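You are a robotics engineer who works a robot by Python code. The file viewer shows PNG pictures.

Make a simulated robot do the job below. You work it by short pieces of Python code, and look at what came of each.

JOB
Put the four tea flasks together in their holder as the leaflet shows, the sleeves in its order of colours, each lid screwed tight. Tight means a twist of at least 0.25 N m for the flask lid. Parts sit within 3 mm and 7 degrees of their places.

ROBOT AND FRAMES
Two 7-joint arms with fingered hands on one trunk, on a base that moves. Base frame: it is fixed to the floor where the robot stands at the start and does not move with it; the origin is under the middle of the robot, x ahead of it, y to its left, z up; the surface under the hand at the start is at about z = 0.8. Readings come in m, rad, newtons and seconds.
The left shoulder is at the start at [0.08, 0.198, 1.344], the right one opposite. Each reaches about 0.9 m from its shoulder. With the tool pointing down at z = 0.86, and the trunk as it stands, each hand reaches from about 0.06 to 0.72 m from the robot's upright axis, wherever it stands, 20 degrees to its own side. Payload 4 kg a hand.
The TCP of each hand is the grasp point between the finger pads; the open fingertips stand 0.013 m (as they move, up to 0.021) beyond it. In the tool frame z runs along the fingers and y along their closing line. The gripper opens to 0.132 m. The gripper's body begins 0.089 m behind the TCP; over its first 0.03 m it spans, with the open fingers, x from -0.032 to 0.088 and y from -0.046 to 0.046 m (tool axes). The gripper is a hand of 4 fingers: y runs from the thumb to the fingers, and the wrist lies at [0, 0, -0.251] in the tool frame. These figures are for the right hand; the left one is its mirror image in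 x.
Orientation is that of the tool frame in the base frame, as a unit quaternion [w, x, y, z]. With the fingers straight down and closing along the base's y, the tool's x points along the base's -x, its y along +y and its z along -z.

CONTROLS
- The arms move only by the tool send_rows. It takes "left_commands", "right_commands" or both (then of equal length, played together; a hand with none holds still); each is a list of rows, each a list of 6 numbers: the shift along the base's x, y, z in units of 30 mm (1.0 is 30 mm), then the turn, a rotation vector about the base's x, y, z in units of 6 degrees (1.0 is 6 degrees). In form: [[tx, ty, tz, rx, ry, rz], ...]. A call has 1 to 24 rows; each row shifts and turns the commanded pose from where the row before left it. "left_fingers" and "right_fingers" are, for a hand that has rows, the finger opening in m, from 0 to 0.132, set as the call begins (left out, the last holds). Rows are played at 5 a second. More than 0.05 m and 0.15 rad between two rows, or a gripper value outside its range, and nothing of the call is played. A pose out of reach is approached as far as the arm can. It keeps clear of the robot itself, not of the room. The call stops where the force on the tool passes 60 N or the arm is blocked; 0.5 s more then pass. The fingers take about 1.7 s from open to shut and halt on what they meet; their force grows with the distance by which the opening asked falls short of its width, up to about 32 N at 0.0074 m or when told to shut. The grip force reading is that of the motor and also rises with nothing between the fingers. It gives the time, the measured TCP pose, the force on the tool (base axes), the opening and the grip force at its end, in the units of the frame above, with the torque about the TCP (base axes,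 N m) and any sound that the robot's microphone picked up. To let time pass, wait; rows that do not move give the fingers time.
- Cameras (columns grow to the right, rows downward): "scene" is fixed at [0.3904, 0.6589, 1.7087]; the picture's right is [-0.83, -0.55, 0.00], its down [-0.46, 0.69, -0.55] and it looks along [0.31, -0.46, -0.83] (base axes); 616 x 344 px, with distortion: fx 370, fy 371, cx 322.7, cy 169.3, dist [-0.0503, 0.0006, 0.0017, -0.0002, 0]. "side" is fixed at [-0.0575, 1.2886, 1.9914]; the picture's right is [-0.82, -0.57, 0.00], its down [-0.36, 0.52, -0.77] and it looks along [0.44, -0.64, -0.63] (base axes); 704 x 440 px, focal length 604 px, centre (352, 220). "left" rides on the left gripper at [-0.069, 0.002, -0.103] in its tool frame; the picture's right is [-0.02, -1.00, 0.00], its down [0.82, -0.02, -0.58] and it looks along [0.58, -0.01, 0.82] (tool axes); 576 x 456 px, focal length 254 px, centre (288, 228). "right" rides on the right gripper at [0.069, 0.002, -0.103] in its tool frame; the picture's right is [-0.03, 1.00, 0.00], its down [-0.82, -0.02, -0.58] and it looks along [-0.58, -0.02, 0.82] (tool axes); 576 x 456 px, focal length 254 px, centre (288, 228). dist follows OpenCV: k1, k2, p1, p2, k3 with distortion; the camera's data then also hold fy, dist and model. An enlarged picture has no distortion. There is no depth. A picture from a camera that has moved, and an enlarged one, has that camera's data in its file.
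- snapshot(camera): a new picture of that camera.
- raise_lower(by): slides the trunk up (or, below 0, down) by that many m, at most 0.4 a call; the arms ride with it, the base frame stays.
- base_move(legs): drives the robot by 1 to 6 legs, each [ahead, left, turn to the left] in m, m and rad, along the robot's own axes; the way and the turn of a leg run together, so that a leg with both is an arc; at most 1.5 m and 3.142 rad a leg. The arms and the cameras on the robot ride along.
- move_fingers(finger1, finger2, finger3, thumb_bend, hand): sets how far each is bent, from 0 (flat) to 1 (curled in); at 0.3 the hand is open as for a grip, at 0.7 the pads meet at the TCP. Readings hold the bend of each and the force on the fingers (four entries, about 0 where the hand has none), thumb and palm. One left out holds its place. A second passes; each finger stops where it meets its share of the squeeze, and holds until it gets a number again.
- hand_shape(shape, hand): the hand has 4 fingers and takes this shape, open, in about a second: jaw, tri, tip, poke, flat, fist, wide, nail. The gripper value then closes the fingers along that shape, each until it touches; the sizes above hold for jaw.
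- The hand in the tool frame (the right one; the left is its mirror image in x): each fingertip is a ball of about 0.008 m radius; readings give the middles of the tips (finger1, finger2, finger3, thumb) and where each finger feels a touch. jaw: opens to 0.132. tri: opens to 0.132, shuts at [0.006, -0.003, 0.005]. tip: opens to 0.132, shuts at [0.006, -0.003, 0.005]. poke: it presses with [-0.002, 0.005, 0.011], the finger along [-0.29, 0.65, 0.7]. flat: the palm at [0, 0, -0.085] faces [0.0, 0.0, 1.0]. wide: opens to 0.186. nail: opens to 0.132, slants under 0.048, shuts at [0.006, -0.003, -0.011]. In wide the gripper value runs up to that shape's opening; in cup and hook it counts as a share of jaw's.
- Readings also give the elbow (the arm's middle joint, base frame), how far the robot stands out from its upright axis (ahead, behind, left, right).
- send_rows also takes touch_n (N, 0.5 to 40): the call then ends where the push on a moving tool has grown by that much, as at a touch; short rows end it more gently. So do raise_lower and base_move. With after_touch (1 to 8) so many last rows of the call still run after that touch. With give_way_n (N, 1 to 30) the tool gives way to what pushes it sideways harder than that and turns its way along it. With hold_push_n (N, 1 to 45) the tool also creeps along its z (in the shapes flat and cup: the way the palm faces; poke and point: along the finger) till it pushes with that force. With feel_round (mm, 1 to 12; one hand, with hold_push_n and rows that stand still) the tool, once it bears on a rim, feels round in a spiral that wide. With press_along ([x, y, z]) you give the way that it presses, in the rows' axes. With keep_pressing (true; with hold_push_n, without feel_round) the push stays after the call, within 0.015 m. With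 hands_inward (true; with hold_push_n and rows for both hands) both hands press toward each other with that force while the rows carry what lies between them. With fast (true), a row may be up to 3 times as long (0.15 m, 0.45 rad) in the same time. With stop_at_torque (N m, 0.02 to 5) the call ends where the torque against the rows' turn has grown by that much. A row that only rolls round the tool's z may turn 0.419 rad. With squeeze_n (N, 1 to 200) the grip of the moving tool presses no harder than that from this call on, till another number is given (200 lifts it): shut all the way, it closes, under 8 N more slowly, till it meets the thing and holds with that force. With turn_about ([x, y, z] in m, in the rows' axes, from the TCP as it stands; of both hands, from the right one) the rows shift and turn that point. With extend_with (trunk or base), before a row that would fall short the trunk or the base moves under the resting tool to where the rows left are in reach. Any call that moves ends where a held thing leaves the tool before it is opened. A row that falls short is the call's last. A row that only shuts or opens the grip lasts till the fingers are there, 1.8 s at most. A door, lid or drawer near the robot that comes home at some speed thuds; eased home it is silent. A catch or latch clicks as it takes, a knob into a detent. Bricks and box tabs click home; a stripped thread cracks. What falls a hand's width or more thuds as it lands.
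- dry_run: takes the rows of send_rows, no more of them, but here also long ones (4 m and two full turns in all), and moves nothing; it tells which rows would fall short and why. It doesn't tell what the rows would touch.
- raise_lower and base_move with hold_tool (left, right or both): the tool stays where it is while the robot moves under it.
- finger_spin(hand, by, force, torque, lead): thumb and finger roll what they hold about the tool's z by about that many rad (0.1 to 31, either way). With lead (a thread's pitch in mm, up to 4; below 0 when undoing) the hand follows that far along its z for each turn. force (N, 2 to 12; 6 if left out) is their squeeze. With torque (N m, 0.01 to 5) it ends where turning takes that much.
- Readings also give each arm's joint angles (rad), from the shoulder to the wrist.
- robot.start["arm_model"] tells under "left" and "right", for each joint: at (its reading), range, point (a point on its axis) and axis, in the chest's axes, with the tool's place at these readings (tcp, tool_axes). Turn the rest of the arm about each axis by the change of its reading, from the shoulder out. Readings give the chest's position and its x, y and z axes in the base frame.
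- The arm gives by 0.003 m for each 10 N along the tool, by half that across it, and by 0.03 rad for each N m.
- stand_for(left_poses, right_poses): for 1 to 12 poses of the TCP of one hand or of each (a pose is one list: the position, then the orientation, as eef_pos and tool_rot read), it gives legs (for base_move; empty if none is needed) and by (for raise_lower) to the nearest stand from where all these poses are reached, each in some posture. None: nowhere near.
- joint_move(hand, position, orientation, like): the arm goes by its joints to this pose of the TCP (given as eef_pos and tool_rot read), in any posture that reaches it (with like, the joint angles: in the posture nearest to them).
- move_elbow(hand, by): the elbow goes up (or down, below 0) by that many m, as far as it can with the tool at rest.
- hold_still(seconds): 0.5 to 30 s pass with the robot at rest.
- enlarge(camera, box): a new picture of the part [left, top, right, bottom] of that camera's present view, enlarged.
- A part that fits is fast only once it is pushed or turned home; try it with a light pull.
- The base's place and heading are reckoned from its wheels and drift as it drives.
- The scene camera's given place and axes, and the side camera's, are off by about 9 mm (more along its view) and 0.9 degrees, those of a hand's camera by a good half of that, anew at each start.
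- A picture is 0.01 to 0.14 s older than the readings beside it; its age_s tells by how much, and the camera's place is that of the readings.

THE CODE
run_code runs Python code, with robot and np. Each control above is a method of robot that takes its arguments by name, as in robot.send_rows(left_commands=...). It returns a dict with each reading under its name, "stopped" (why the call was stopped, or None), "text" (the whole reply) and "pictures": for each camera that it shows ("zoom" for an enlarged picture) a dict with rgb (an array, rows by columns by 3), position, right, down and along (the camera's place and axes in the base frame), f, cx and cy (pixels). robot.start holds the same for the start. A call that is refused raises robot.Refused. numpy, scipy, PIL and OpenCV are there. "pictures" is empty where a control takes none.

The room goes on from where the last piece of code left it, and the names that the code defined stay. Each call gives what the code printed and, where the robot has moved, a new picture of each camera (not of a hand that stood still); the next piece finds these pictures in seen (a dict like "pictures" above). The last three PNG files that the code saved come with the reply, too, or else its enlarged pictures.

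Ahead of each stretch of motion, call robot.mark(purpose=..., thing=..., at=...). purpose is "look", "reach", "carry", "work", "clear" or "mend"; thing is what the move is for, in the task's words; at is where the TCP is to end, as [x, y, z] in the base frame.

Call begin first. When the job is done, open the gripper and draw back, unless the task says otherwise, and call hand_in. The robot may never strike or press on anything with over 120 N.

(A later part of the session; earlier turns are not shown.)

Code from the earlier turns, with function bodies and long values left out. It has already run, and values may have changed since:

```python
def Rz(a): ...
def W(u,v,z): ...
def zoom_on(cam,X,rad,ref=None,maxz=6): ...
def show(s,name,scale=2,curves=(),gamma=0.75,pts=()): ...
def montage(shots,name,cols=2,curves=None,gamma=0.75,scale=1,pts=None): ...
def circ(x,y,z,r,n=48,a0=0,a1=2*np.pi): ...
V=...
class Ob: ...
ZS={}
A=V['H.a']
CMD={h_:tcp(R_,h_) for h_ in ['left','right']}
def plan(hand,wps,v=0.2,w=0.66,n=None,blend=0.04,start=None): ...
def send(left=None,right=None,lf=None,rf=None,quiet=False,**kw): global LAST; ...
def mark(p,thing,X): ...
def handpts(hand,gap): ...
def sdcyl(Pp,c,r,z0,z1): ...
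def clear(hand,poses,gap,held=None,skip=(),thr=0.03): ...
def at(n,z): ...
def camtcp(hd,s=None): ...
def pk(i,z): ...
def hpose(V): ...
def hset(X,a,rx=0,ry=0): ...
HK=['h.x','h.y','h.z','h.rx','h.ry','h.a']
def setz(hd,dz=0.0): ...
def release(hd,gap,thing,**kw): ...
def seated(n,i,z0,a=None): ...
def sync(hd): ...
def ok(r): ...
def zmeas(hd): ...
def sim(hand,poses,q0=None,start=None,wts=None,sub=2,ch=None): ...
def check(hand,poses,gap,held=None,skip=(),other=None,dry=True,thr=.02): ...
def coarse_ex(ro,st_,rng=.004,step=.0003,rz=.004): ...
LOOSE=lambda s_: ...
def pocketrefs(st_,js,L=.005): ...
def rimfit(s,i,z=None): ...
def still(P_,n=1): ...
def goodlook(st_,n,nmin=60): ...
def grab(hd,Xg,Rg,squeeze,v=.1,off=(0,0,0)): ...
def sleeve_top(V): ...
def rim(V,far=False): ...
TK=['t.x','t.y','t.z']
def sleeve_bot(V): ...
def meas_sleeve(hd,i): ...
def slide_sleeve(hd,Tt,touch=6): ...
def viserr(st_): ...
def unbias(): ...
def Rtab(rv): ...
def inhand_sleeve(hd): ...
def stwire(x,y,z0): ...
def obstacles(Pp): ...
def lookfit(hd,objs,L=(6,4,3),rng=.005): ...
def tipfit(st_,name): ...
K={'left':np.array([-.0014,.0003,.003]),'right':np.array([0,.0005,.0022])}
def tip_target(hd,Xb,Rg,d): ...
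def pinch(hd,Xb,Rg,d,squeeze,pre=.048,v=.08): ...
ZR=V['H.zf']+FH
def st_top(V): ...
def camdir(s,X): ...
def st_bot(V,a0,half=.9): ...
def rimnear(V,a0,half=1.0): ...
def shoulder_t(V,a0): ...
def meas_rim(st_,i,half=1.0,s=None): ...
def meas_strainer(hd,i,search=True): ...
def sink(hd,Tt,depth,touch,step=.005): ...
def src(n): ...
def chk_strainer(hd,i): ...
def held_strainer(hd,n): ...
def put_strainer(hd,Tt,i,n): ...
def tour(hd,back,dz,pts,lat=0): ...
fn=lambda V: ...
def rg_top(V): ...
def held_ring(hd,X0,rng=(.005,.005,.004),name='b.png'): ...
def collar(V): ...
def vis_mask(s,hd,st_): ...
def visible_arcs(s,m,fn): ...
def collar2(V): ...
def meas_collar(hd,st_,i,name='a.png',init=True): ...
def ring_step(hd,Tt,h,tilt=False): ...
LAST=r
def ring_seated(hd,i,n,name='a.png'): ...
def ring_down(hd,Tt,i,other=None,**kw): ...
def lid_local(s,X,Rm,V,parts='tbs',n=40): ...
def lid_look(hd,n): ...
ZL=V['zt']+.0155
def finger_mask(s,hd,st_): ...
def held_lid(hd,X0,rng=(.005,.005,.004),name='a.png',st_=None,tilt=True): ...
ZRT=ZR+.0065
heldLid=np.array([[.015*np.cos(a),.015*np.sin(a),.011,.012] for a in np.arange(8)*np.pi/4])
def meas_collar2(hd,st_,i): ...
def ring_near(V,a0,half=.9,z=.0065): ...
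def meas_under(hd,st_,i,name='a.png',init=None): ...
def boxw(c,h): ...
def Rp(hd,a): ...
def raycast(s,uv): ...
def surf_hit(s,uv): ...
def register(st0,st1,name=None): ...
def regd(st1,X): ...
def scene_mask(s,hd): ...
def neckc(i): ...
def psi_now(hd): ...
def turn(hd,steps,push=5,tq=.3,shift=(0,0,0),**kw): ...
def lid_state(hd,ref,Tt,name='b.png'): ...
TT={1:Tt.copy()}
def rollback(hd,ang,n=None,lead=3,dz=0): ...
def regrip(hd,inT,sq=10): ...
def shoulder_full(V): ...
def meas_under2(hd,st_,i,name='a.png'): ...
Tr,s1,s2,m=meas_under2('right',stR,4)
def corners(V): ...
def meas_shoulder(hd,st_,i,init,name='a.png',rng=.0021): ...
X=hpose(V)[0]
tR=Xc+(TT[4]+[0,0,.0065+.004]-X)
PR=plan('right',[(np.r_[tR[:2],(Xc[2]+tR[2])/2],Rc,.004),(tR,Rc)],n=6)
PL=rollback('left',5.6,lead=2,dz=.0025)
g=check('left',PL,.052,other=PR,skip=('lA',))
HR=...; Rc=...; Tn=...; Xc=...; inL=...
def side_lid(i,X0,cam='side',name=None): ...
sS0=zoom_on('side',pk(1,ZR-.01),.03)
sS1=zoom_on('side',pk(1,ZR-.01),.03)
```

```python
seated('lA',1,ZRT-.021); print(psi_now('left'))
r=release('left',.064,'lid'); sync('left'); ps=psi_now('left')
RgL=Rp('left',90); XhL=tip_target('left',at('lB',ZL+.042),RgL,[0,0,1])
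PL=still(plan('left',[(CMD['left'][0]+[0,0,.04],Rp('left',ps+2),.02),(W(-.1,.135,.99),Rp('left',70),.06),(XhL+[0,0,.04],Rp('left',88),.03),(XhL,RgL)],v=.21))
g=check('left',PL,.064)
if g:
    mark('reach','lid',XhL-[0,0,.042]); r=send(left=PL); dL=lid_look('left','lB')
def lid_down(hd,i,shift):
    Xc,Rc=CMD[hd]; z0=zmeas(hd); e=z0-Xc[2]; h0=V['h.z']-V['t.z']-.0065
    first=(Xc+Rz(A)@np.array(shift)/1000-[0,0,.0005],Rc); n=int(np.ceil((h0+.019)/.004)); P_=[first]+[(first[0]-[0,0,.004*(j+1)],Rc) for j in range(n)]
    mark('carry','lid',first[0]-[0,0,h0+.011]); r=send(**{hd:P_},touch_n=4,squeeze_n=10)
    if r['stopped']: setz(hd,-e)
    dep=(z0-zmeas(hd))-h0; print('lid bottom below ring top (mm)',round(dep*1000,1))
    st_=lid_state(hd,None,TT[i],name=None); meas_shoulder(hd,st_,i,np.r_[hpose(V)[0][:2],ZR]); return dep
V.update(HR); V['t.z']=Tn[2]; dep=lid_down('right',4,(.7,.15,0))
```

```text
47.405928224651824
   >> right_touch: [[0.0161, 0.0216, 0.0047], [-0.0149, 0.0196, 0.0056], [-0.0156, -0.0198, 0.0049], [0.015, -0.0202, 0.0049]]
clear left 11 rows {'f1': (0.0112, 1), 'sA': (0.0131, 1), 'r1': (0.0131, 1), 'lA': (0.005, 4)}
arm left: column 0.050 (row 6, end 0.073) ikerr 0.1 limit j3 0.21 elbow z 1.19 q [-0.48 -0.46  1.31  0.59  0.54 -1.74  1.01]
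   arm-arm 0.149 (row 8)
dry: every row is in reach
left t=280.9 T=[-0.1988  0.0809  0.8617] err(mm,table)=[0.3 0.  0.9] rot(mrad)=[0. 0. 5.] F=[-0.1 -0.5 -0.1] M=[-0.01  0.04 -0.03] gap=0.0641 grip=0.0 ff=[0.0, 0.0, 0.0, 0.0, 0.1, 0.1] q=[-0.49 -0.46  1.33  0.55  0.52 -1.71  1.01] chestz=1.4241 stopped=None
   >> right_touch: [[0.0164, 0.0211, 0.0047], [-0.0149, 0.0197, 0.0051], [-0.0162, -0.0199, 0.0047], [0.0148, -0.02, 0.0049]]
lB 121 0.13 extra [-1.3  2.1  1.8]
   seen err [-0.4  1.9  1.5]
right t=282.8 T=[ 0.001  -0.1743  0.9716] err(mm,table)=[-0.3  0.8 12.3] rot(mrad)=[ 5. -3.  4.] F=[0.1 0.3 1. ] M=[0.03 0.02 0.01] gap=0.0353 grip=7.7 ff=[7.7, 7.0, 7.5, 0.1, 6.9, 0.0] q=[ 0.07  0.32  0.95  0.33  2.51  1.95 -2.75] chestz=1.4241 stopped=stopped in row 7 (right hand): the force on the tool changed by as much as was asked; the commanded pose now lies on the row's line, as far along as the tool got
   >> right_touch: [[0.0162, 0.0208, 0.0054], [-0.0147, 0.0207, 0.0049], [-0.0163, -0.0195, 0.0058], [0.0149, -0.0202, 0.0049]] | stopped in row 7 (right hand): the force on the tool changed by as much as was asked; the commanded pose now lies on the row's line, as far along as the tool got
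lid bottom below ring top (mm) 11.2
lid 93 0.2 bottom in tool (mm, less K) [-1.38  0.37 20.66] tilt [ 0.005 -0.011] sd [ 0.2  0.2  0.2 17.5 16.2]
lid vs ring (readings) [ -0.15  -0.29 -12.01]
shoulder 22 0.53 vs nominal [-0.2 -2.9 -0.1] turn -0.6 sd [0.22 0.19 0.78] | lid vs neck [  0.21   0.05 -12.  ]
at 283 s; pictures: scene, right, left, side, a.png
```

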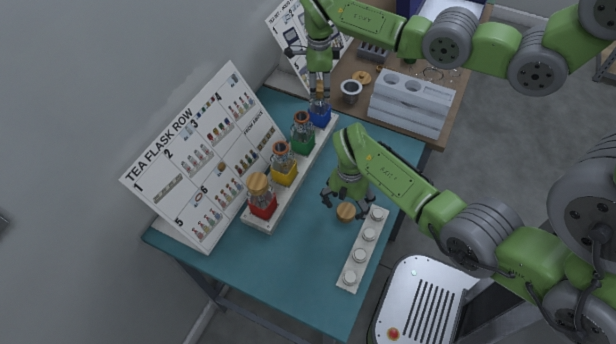

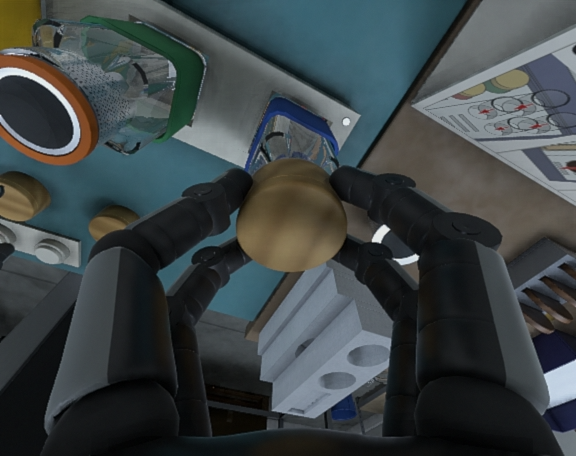

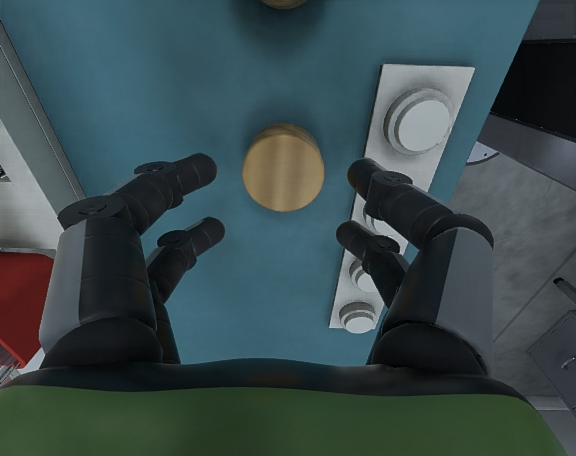

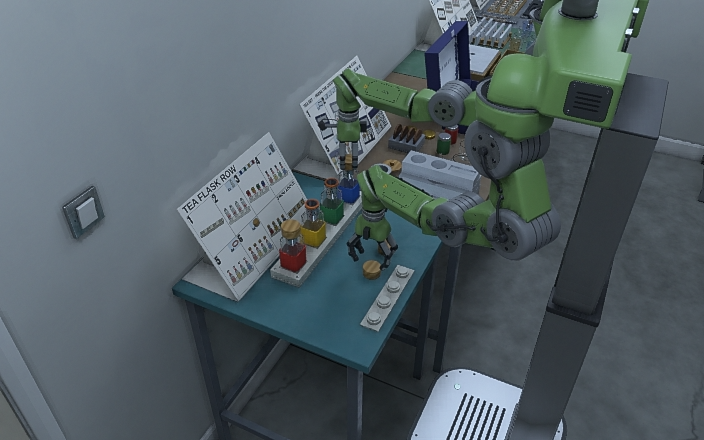

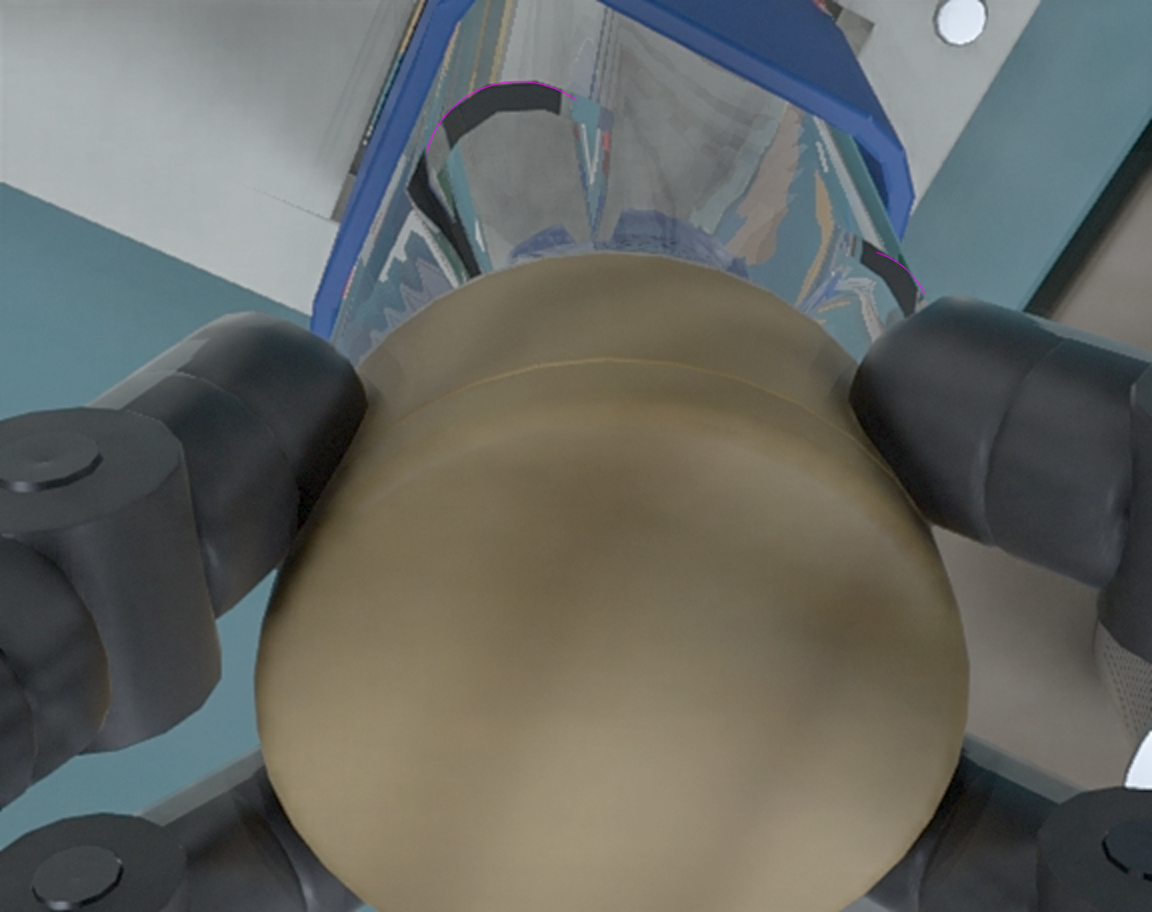

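```python
mark('work','lid',CMD['right'][0]-[0,0,.003]); r=turn('right',[.1,.2,.3]+[.36]*14+[.16],push=4,tq=.22)
stR=lid_state('right',None,TT[4],name='a.png')
```

```text
right t=286.9 T=[ 0.0024 -0.1739  0.9673] err(mm,table)=[ 1.2  1.2 -1.6] rot(mrad)=[5. 4. 0.] F=[-1.2  0.9  4.6] M=[0.   0.01 0.05] gap=0.0364 grip=9.8 ff=[9.6, 8.5, 9.6, 0.0, 9.2, 0.1] q=[0.07 0.52 0.26 1.03 2.32 2.28 2.86] chestz=1.4244 stopped=None
   >> right_touch: [[0.0159, 0.0202, 0.0046], [-0.0156, 0.0196, 0.0044], [-0.0163, -0.02, 0.0044], [0.0146, -0.0202, 0.0035]]
turned 332.5 deg, sank 3.2 mm, torque z 0.05 q7 2.864
lid 92 0.19 bottom in tool (mm, less K) [-1.07  0.28 19.9 ] tilt [ 0.006 -0.001] sd [ 0.2  0.2  0.2 16.8 17.5]
lid vs ring (readings) [  0.37   0.86 -13.25]
at 287 s; pictures: scene, right, side, a.png
```

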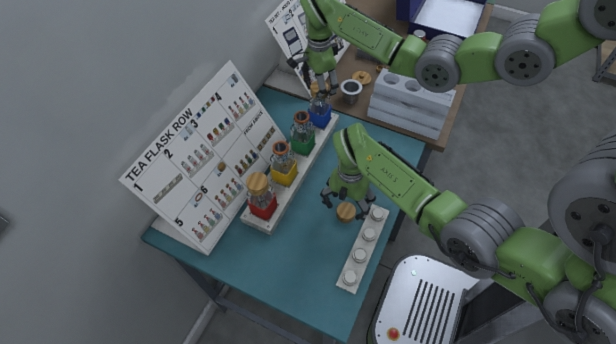

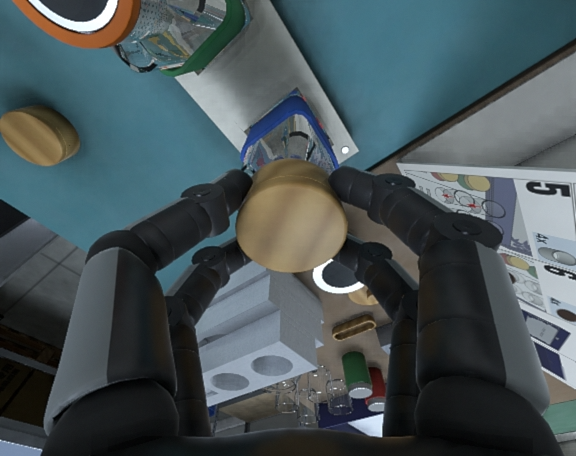

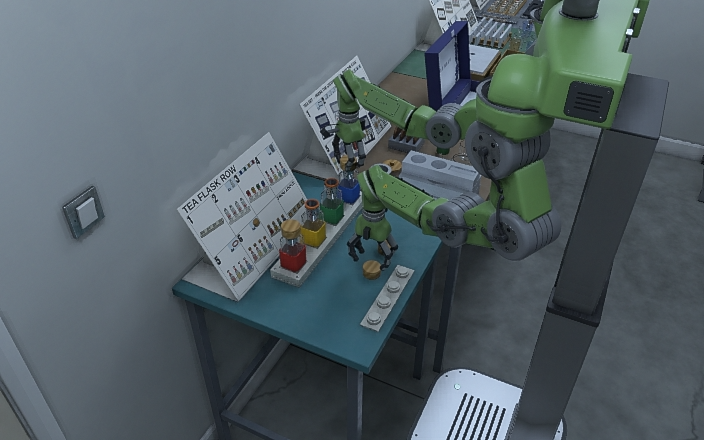

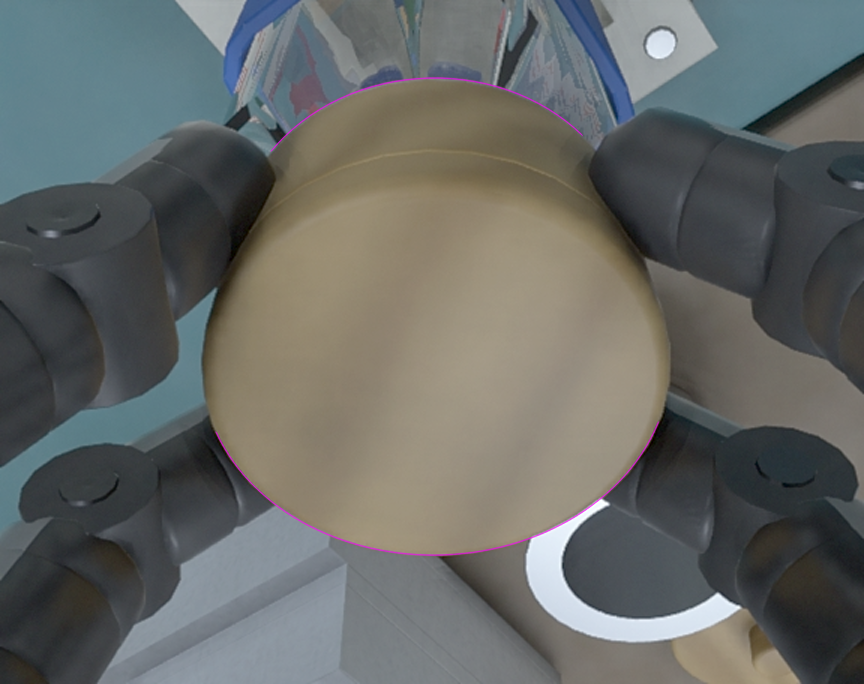

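```python
def in_tool(hd,st_):
    Xc,Rc=camtcp(hd,ZS[st_,'full']); return Rc.T@(hpose(V)[0]-Xc)-K[hd]
def pegs(hd,P_,gap):
    hp=handpts(hd,gap); return round(min((sdcyl(x+hp[:,:3]@R_.T,np.array([V[f'g{k}.x'],V[f'g{k}.y']]),.019,V['zt'],.8175)-hp[:,3]).min() for k in range(1,5) for x,R_ in P_),4)
PR=rollback('right',4.9,lead=2,dz=.0025)
XgL=tip_target('left',at('lB',ZL),RgL,dL); PL=still(plan('left',[(XgL,RgL)],n=5)); print('pegs',pegs('left',PL,.06))
g=check('right',PR,.052,other=PL,skip=('lD',)); clear('left',PL,.06,skip=('table',))
if g:
    mark('work','lid',CMD['right'][0]); r=send(left=PL,right=PR,lf=.06,rf=.052,fast=True)
    dL=lid_look('left','lB'); remL=tip_target('left',at('lB',ZL),RgL,dL)-CMD['left'][0]; print('remaining L',np.round(Rz(-A)@remL*1000,1))
    stR=lid_state('right',None,TT[4],name='a.png'); inR=in_tool('right',stR)
    if np.abs(remL).max()<.003 and np.abs(inR[:2]).max()<.004:
        Xc,Rc=CMD['right']; tR=(Xc+Rc@((inR-[-.0012,.0004,.020])*[.8,.8,1]),Rc); tL=(CMD['left'][0]+remL*.8,RgL)
        r=send(left=[tL]*5,right=[tR]*5,lf=0.0,rf=0.0,squeeze_n=10)
        held_lid('left',at('lB',V['zt']),name='b.png'); HL={k:V[k] for k in HK}
```

```text
pegs 0.0119
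clear right 16 rows {'f4': (0.0044, 8), 'sD': (0.0064, 8), 'r4': (0.0065, 8)}
arm right: column 0.148 (row 16, end 0.148) ikerr 0.1 limit j7 0.12 elbow z 1.18 q [ 0.07  0.36  0.77  0.53  2.46  2.04 -1.89]
arm left: column 0.066 (row 5, end 0.066) ikerr 0.1 limit j3 0.36 elbow z 1.18 q [-0.49 -0.35  1.17  0.5   0.47 -1.58  0.95]
   arm-arm 0.137 (row 1)
dry: every row is in reach
clear left 6 rows {'lB': (0.0073, 6)}
left t=291.4 T=[-0.1982  0.0797  0.8201] err(mm,table)=[0.5 0.7 1.8] rot(mrad)=[0. 0. 5.] F=[0.  0.  0.3] M=[-0.04 -0.02  0.01] gap=0.0596 grip=0.1 ff=[0.0, 0.1, 0.1, 0.0, 0.1, 0.0] q=[-0.49 -0.35  1.16  0.53  0.47 -1.59  0.96] chestz=1.4263 stopped=None
right t=291.4 T=[ 0.0008 -0.1753  0.9694] err(mm,table)=[-0.5 -0.2  1.1] rot(mrad)=[-1. -4. 11.] F=[ 0.5 -0.7  0.3] M=[-0.01 -0.02  0.01] gap=0.0523 grip=0.0 ff=[0.0, 0.0, 0.1, 0.0, 0.0, 0.0] q=[ 0.07  0.33  0.79  0.55  2.45  2.05 -1.9 ] chestz=1.4263 stopped=None
lB 121 0.12 extra [-0.6  1.1  0.7]
   seen err [-0.4  1.7  1.4]
remaining L [0.  0.2 0.1]
lid 101 0.24 bottom in tool (mm, less K) [-0.75 -1.06 20.57] tilt [-0.001 -0.003] sd [ 0.2  0.1  0.2 15.9 16. ]
lid vs ring (readings) [  0.83   0.81 -13.61]
left t=293.6 T=[-0.1979  0.0796  0.8199] err(mm,table)=[0.8 0.4 1.6] rot(mrad)=[-1.  2.  5.] F=[-0.3  0.1  0.5] M=[ 0.03 -0.01 -0.03] gap=0.0336 grip=7.2 ff=[6.9, 4.4, 6.8, 0.0, 4.4, 0.0] q=[-0.49 -0.35  1.16  0.53  0.47 -1.59  0.96] chestz=1.427 stopped=None
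right t=293.6 T=[ 0.0012 -0.1743  0.9683] err(mm,table)=[-0.9 -0.2  0.6] rot(mrad)=[ 1. -4.  5.] F=[ 0.4  0.4 -0.4] M=[-0.   -0.03  0.03] gap=0.0338 grip=9.9 ff=[8.7, 8.5, 9.3, 0.0, 8.5, 0.0] q=[ 0.07  0.34  0.78  0.55  2.46  2.04 -1.9 ] chestz=1.427 stopped=None
   >> left_touch: [[-0.0135, 0.0201, 0.0051], [0.0154, 0.0201, 0.0037], [0.0144, -0.0229, 0.0044], [-0.0153, -0.0199, 0.0052]] | right_touch: [[0.0161, 0.0205, 0.0054], [-0.015, 0.0204, 0.0047], [-0.0147, -0.0213, 0.005], [0.015, -0.0199, 0.0055]]
lid 88 0.12 bottom in tool (mm, less K) [ 1.13 -0.63 19.61] tilt [-0.006 -0.003] sd [ 0.2  0.2  0.2 18.5 17.7]
at 294 s; pictures: scene, right, left, side, a.png, b.png
```

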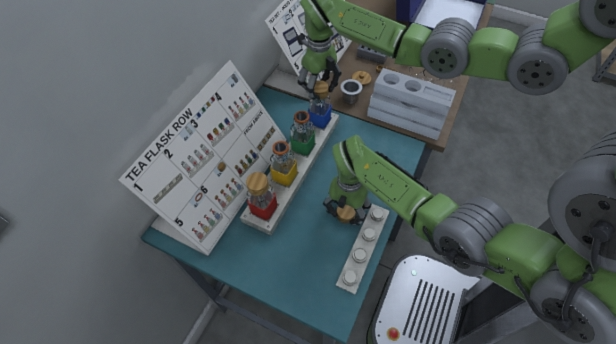

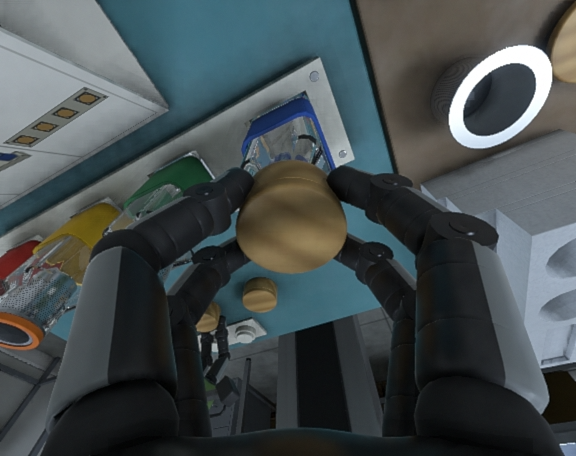

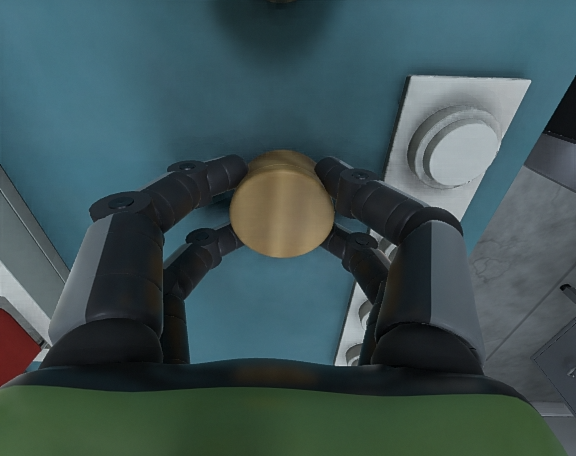

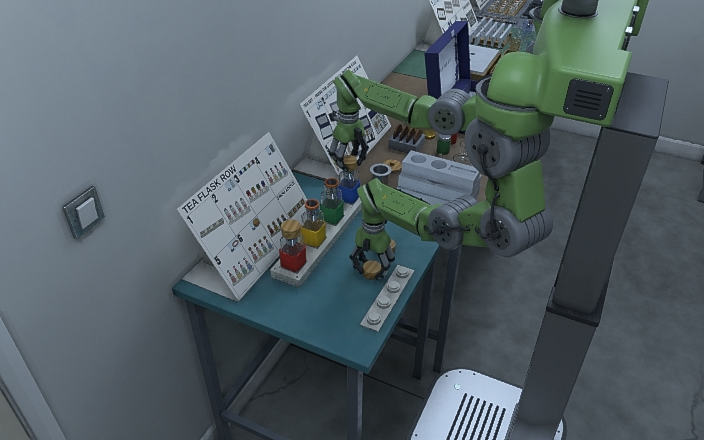

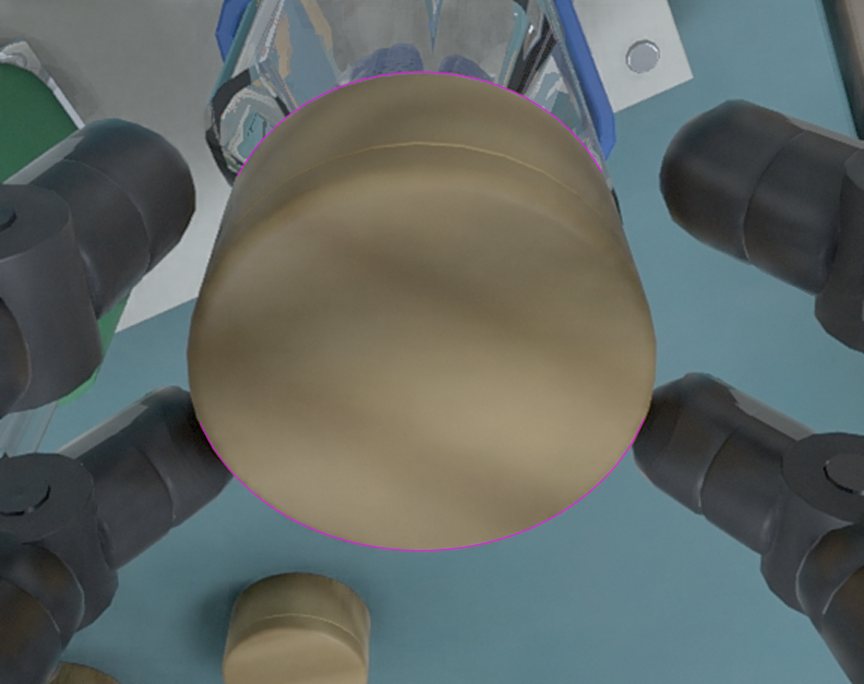

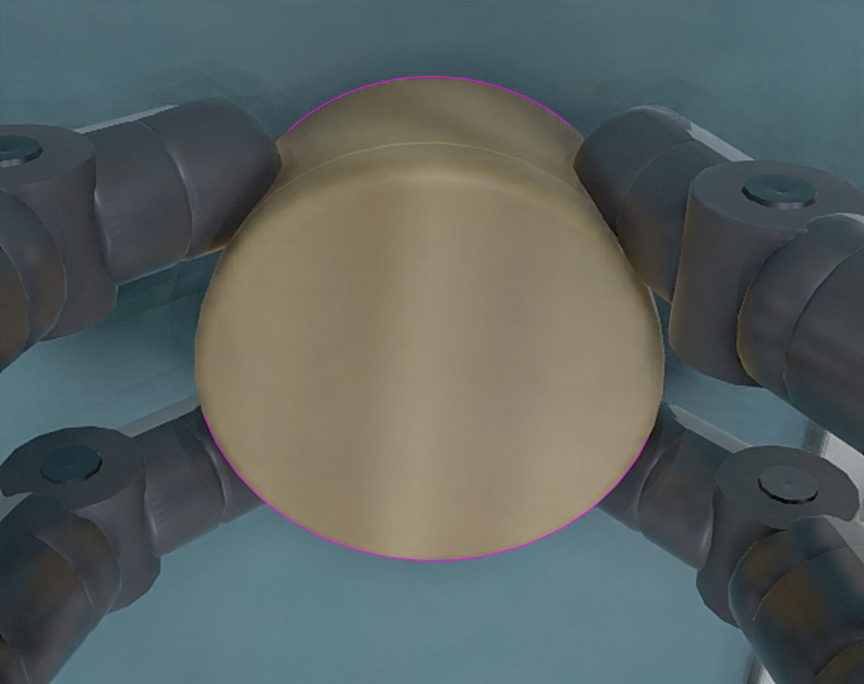

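```python
STK=lambda tot,v=.36:(lambda n:[x*tot/(.1+.22+n*v+.16) for x in [.1,.22]+[v]*n+[.16]])(int(np.ceil((tot-.48)/v)))
r=turn('right',STK(4.9),push=4,tq=.22); stR=lid_state('right',None,TT[4],name=None)
PR=rollback('right',4.9,lead=2,dz=.0025)
V.update(HL); X,Rm=hpose(V); XcL,RcL=CMD['left']; PSL=165; offL=(XcL-X)*[0,0,1]
hvL=pk(2,ZRT+.018)+offL+Rz(A)@np.array([.001,-.001,0])
PL=still(plan('left',[(XcL+[0,0,.07],Rp('left',105),.04),(W(-.075,.066,1.015),Rp('left',145),.06),(hvL+[0,0,.01],Rp('left',PSL-3),.01),(hvL,Rp('left',PSL))],n=14))
print(check('left',PL,.036,held=heldLid,other=PR,skip=('lB','table')))
S=sim('left',PL); XS=hvL-[0,0,.035]; seq=[(XS,Rp('left',a)) for a in range(PSL,-141,-15)]; S2=sim('left',seq,S[-1][0],PL[-1])
for (q,e),a in list(zip(S2,range(PSL,-141,-15)))[::4]: print(a,np.round(q,2),round(e*1000,1))
```

```text
right t=297.4 T=[ 0.0015 -0.1727  0.966 ] err(mm,table)=[-0.6  1.5 -1.7] rot(mrad)=[2. 1. 7.] F=[-0.5 -0.   3.4] M=[0.05 0.04 0.04] gap=0.034 grip=9.7 ff=[10.0, 9.4, 11.2, 0.1, 9.8, 0.0] q=[0.07 0.53 0.22 1.05 2.33 2.26 2.88] chestz=1.4276 stopped=None
   >> left_touch: [[-0.0134, 0.0204, 0.0049], [0.0152, 0.0197, 0.0051], [0.0145, -0.0226, 0.0052], [-0.0157, -0.0198, 0.0053]] | right_touch: [[0.015, 0.021, 0.005], [-0.0149, 0.0214, 0.0044], [-0.0153, -0.021, 0.0059], [0.015, -0.0198, 0.0049]]
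turned 280.6 deg, sank 2.6 mm, torque z 0.04 q7 2.875
lid 90 0.18 bottom in tool (mm, less K) [-1.91 -0.   19.42] tilt [0.003 0.002] sd [ 0.2  0.2  0.2 17.  17.4]
lid vs ring (readings) [ -0.23   0.23 -15.56]
clear left 15 rows {'sB': (0.018, 15), 'r2': (0.0177, 15)}
arm left: column 0.056 (row 6, end 0.179) ikerr 0.2 limit j4 0.04 elbow z 1.18 q [-0.36  0.6   0.84  0.08  0.58 -1.84  2.24]
arm right: column 0.151 (row 16, end 0.151) ikerr 0.1 limit j7 0.11 elbow z 1.19 q [ 0.07  0.37  0.72  0.58  2.45  2.05 -1.89]
   arm-arm 0.109 (row 6)
dry: every row is in reach
True
165 [-0.36  0.63  0.72  0.11  0.54 -1.74  2.2 ] 0.0
105 [-0.36  0.61  0.64  0.26  0.58 -1.83  1.19] 0.1
45 [-0.36  0.61  0.55  0.4   0.61 -1.9   0.18] 0.1
-15 [-0.36  0.62  0.45  0.53  0.64 -1.96 -0.84] 0.1
-75 [-0.36  0.65  0.35  0.64  0.66 -2.   -1.86] 0.1
-135 [-0.36  0.68  0.25  0.73  0.68 -2.04 -2.89] 0.1
at 297 s; pictures: scene, right, side, 1053_zoom.png
```

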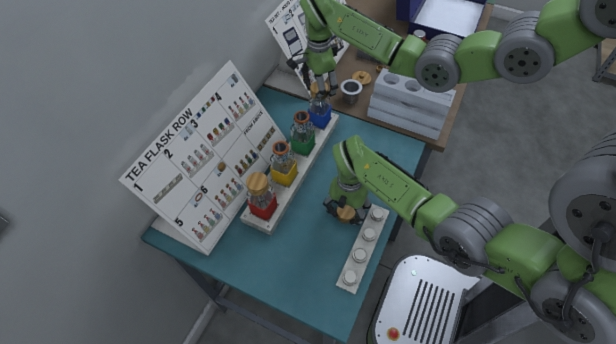

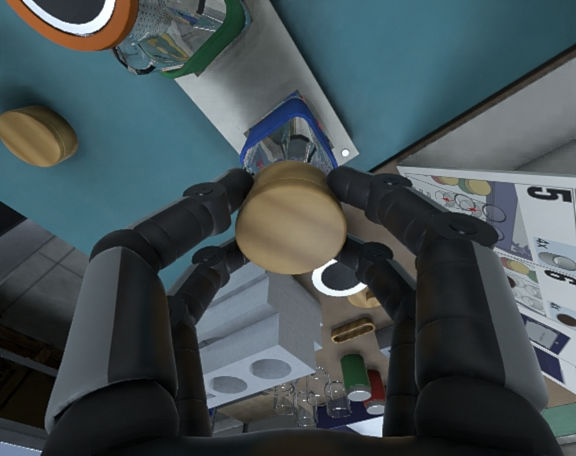

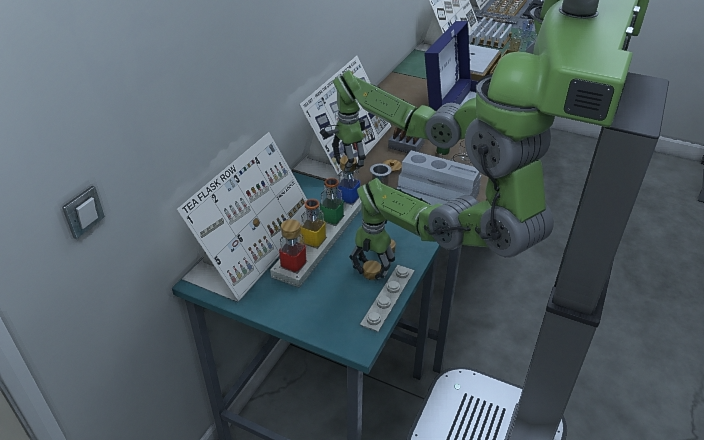

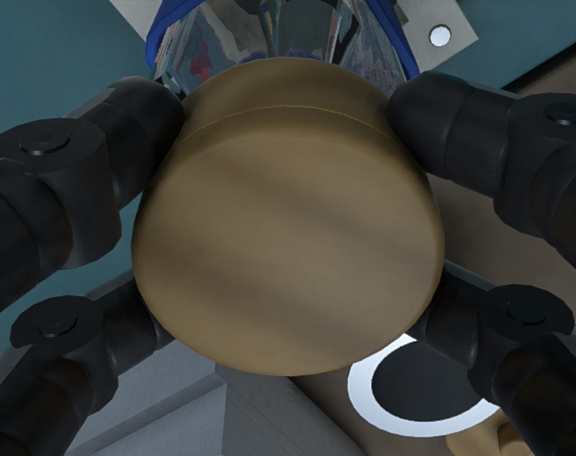

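```python
PSL=160
PL=still(plan('left',[(XcL+[0,0,.07],Rp('left',104),.04),(W(-.075,.066,1.015),Rp('left',141),.06),(hvL+[0,0,.01],Rp('left',PSL-3),.01),(hvL,Rp('left',PSL))],n=14))
if check('left',PL,.036,held=heldLid,other=PR,skip=('lB','table')):
    mark('carry','lid',hvL); r=send(left=PL,right=PR,rf=.052,fast=True)
    stR=lid_state('right',None,TT[4],name=None); inR=in_tool('right',stR)
    if np.abs(inR[:2]).max()<.004: mark('work','lid',CMD['right'][0]); r=regrip('right',inR)
    stL=lid_state('left',None,pk(2,ZR),name=None); HL={k:V[k] for k in HK}
    Tr,s1,s2,m=meas_under2('left',stL,2); Tn=meas_shoulder('left',stL,2,Tr); show(s1,'b.png',1.5,[circ(Tr[0],Tr[1],ZR+.0018,.0204)],gamma=.6)
```

```text
clear left 15 rows {'sB': (0.018, 15), 'r2': (0.0177, 15)}
arm left: column 0.056 (row 6, end 0.178) ikerr 0.1 limit j4 0.05 elbow z 1.18 q [-0.36  0.6   0.84  0.08  0.58 -1.84  2.16]
arm right: column 0.151 (row 16, end 0.151) ikerr 0.1 limit j7 0.11 elbow z 1.19 q [ 0.07  0.37  0.72  0.58  2.45  2.05 -1.89]
   arm-arm 0.109 (row 6)
dry: every row is in reach
left t=301.2 T=[0.0026 0.0561 1.001 ] err(mm,table)=[ 1.6 -0.2  0.5] rot(mrad)=[ 2. -7.  2.] F=[ 0.4 -0.5 -0.5] M=[ 0.    0.02 -0.03] gap=0.0334 grip=7.1 ff=[7.5, 5.9, 8.0, 0.0, 5.7, 0.0] q=[-0.36  0.56  0.81  0.24  0.64 -1.96  2.22] chestz=1.422 stopped=None
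right t=301.2 T=[ 0.0028 -0.1731  0.9656] err(mm,table)=[ 0.7  1.1 -2. ] rot(mrad)=[ 3. -3.  7.] F=[ 0.2 -0.7  0.5] M=[0.01 0.03 0.02] gap=0.0523 grip=0.1 ff=[0.0, 0.1, 0.1, 0.0, 0.1, 0.1] q=[ 0.07  0.34  0.75  0.6   2.44  2.08 -1.92] chestz=1.422 stopped=None
   >> left_touch: [[-0.0151, 0.02, 0.0055], [0.0146, 0.02, 0.0051], [0.0158, -0.0217, 0.0051], [-0.0155, -0.0201, 0.0048]]
lid 101 0.21 bottom in tool (mm, less K) [-1.97  1.21 20.37] tilt [ 0.001 -0.009] sd [ 0.2  0.1  0.2 16.3 15.7]
lid vs ring (readings) [ -0.69   1.61 -16.89]
right t=302.5 T=[ 0.0012 -0.1734  0.965 ] err(mm,table)=[-0.1  1.1 -2.2] rot(mrad)=[ 4. -1.  7.] F=[ 0.3 -0.1  0.3] M=[-0.   -0.01  0.01] gap=0.0357 grip=6.3 ff=[5.6, 5.6, 5.5, 0.0, 6.0, 0.0] q=[ 0.07  0.34  0.75  0.6   2.44  2.08 -1.92] chestz=1.422 stopped=None
   >> left_touch: [[-0.0149, 0.02, 0.0053], [0.0152, 0.0197, 0.0048], [0.0146, -0.0224, 0.0053], [-0.0147, -0.0198, 0.0061]] | right_touch: [[0.0147, 0.0203, 0.0047], [-0.0162, 0.0196, 0.005], [-0.0153, -0.0198, 0.0049], [0.0155, -0.0206, 0.0043]]
lid 88 0.14 bottom in tool (mm, less K) [ 1.03 -0.32 19.6 ] tilt [ 0.003 -0.006] sd [ 0.2  0.2  0.2 18.3 18.7]
lid vs ring (readings) [ 3.57 -2.8  17.38]
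ring: n 194 res mm 0.034999999999999996 vs nominal [ 3.2 -2.9  0. ] lid vs ring [ 0.39  0.07 17.38]
shoulder 30 0.53 vs nominal [ 2.5 -2.  -0.3] turn -0.4 sd [0.15 0.15 0.64] | lid vs neck [ 1.06 -0.79 17.66]
at 302 s; pictures: scene, right, left, side, a.png, b.png
```

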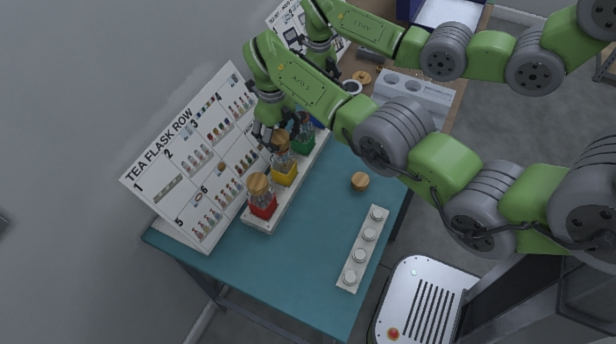

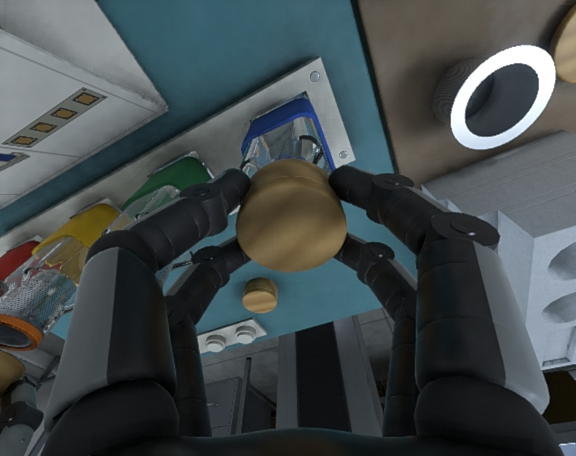

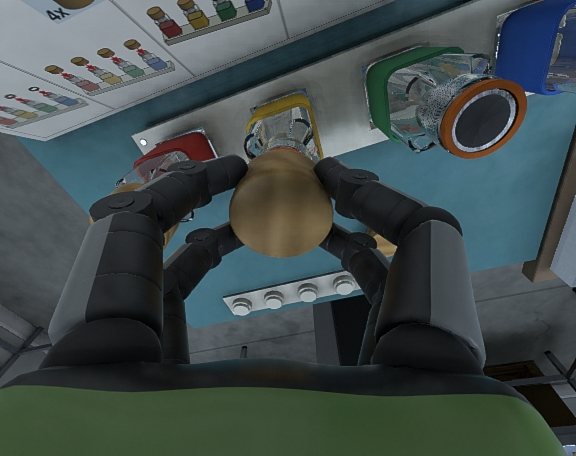

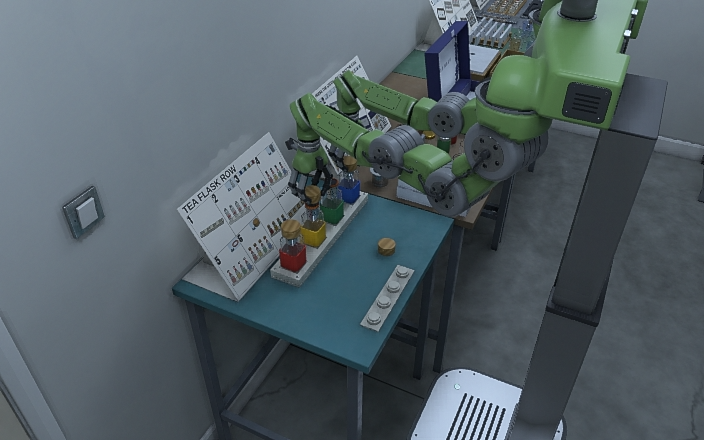

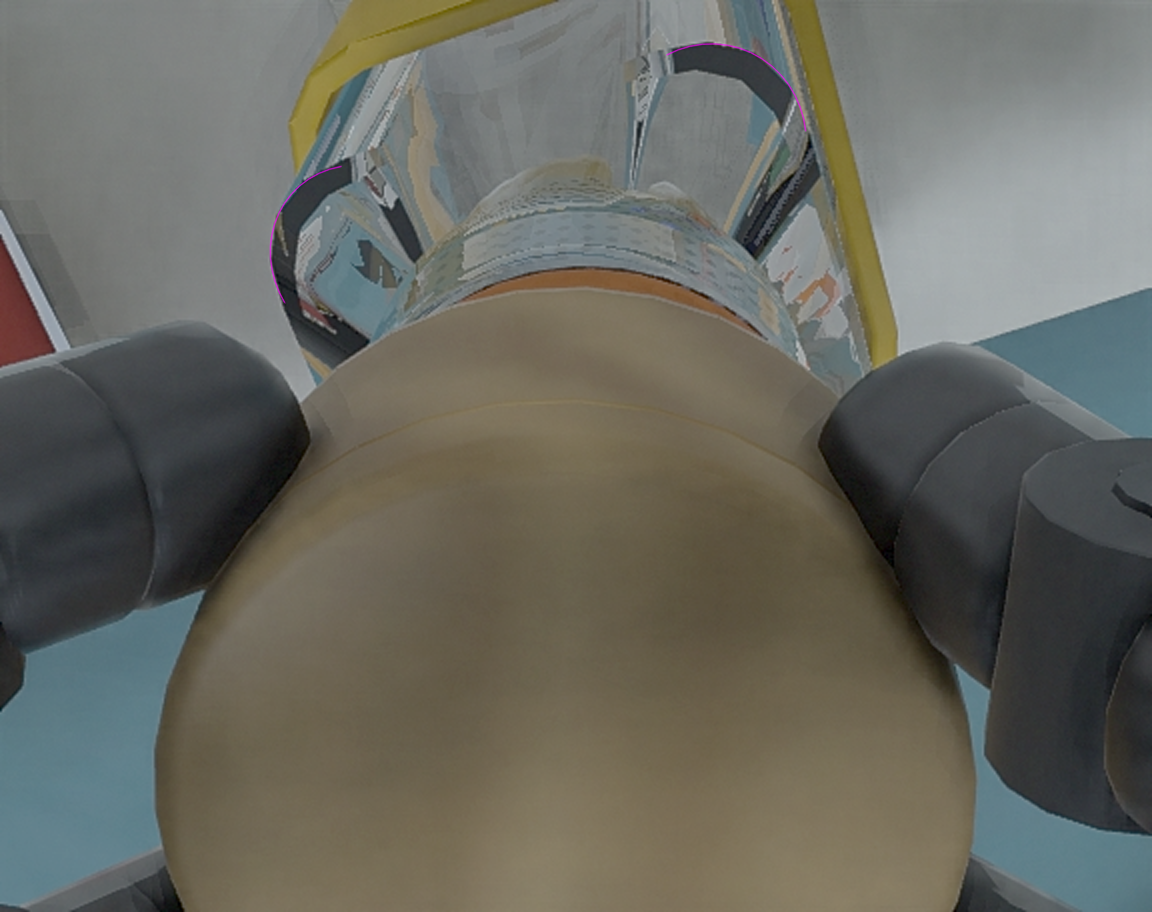

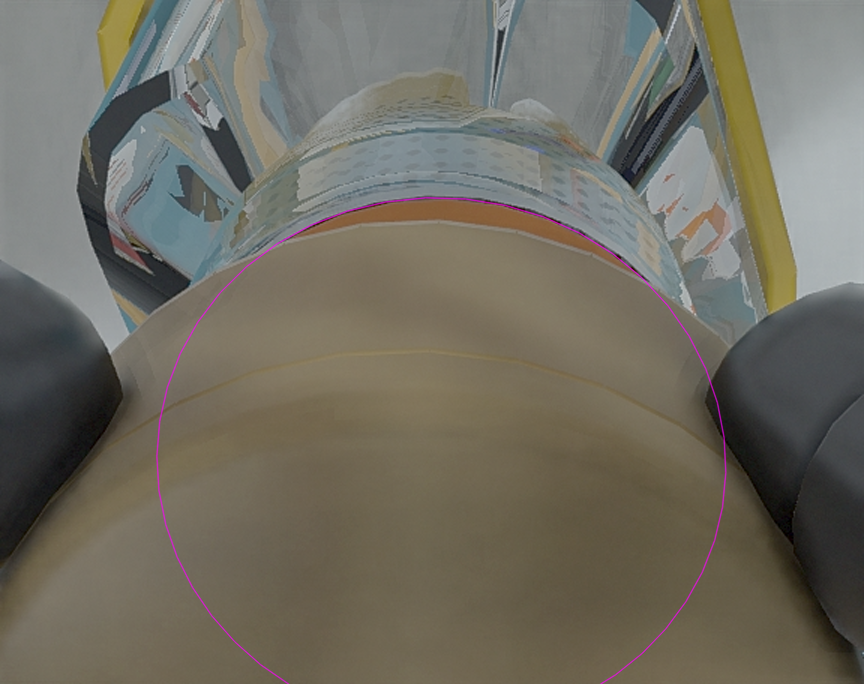

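```python
TT[2]=.35*Tr+.65*Tn; mark('work','lid',CMD['right'][0]-[0,0,.0025])
r=turn('right',STK(4.9,.33),push=4,tq=.22)
if not r['stopped']:
    PR=rollback('right',4.9,lead=2,dz=.0025)
    V.update(HL); X=hpose(V)[0]; Xc,Rc=CMD['left']; tL=Xc+(TT[2]+[0,0,.0065+.004]-X)
    PL=plan('left',[(np.r_[tL[:2],(Xc[2]+tL[2])/2],Rc,.004),(tL,Rc)],n=6)
    if check('right',PR,.052,other=PL,skip=('lD',)):
        r=send(left=PL,right=PR,rf=.052,fast=True)
        stR=lid_state('right',None,TT[4],name=None); inR=in_tool('right',stR)
        if np.abs(inR[:2]).max()<.004: r=regrip('right',inR)
        stL=lid_state('left',None,TT[2],name=None); Tn2=meas_shoulder('left',stL,2,TT[2],rng=.0036); HL={k:V[k] for k in HK+TK}
```

```text
right t=306.3 T=[ 0.0018 -0.173   0.9618] err(mm,table)=[ 0.5  1.5 -5.4] rot(mrad)=[6. 1. 5.] F=[-0.   0.6  3.6] M=[0.05 0.   0.04] gap=0.0344 grip=9.9 ff=[9.1, 9.4, 8.7, 0.0, 9.7, 0.0] q=[0.07 0.54 0.2  1.08 2.32 2.29 2.85] chestz=1.4221 stopped=None
   >> left_touch: [[-0.0157, 0.0197, 0.0055], [0.0146, 0.0203, 0.0042], [0.0151, -0.0214, 0.0053], [-0.0152, -0.0201, 0.0047]] | right_touch: [[0.0153, 0.0207, 0.0045], [-0.0159, 0.0207, 0.0053], [-0.0151, -0.0184, 0.0054], [0.0169, -0.0203, 0.0049]]
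turned 280.9 deg, sank 3.0 mm, torque z 0.04 q7 2.852
clear right 16 rows {'f4': (0.0049, 1), 'sD': (0.0069, 1), 'r4': (0.0073, 11)}
arm right: column 0.150 (row 16, end 0.150) ikerr 0.1 limit j7 0.13 elbow z 1.18 q [ 0.07  0.37  0.71  0.62  2.43  2.09 -1.92]
arm left: column 0.174 (row 3, end 0.175) ikerr 0.0 limit j4 0.21 elbow z 1.28 q [-0.36  0.57  0.75  0.25  0.62 -1.91  2.19]
   arm-arm 0.082 (row 4)
dry: every row is in reach
left t=310.6 T=[0.001  0.0575 0.9885] err(mm,table)=[0.8 0.8 1.5] rot(mrad)=[ 2. -7.  2.] F=[0.6 0.2 0.2] M=[ 0.01 -0.   -0.01] gap=0.0333 grip=7.3 ff=[7.6, 5.6, 8.0, 0.1, 5.5, 0.0] q=[-0.36  0.55  0.78  0.25  0.62 -1.92  2.2 ] chestz=1.422 stopped=None
right t=310.6 T=[ 0.0014 -0.1745  0.9639] err(mm,table)=[ 0.2  0.  -2.8] rot(mrad)=[ 5. -6.  5.] F=[-0.5 -0.3 -0.5] M=[ 0.04  0.04 -0.03] gap=0.0523 grip=0.2 ff=[0.0, 0.1, 0.0, 0.1, 0.0, 0.0] q=[ 0.07  0.35  0.71  0.65  2.43  2.1  -1.93] chestz=1.422 stopped=None
   >> left_touch: [[-0.0155, 0.0202, 0.0059], [0.0152, 0.0201, 0.0037], [0.0151, -0.0224, 0.0051], [-0.0147, -0.0198, 0.0044]]
lid 101 0.24 bottom in tool (mm, less K) [-1.58  0.47 21.19] tilt [-0.002 -0.008] sd [ 0.2  0.1  0.2 16.7 16.1]
lid vs ring (readings) [ -0.23   2.04 -18.79]
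right t=311.9 T=[ 0.0027 -0.174   0.9632] err(mm,table)=[ 1.8  0.5 -2.3] rot(mrad)=[ 5. -6.  5.] F=[0.5 0.7 0.7] M=[-0.02 -0.01 -0.03] gap=0.0341 grip=10.7 ff=[7.1, 6.2, 7.1, 0.1, 6.5, 0.1] q=[ 0.07  0.35  0.7   0.65  2.43  2.1  -1.93] chestz=1.422 stopped=None
   >> left_touch: [[-0.0143, 0.0204, 0.0053], [0.0144, 0.0195, 0.0043], [0.0147, -0.0221, 0.0051], [-0.0153, -0.0201, 0.0049]] | right_touch: [[0.0166, 0.0206, 0.0046], [-0.0154, 0.0206, 0.0048], [-0.0162, -0.0204, 0.0056], [0.0145, -0.0191, 0.0055]]
lid 88 0.17 bottom in tool (mm, less K) [ 1.31 -0.31 19.95] tilt [-0.    -0.014] sd [ 0.2  0.2  0.2 18.5 18.5]
lid vs ring (readings) [-1.34  2.57  3.89]
shoulder 31 0.63 vs nominal [ 1.9 -1.1 -0.2] turn -0.6 sd [0.16 0.15 0.63] | lid vs neck [-0.52  1.38  3.93]
at 312 s; pictures: scene, left, side, a.png
```

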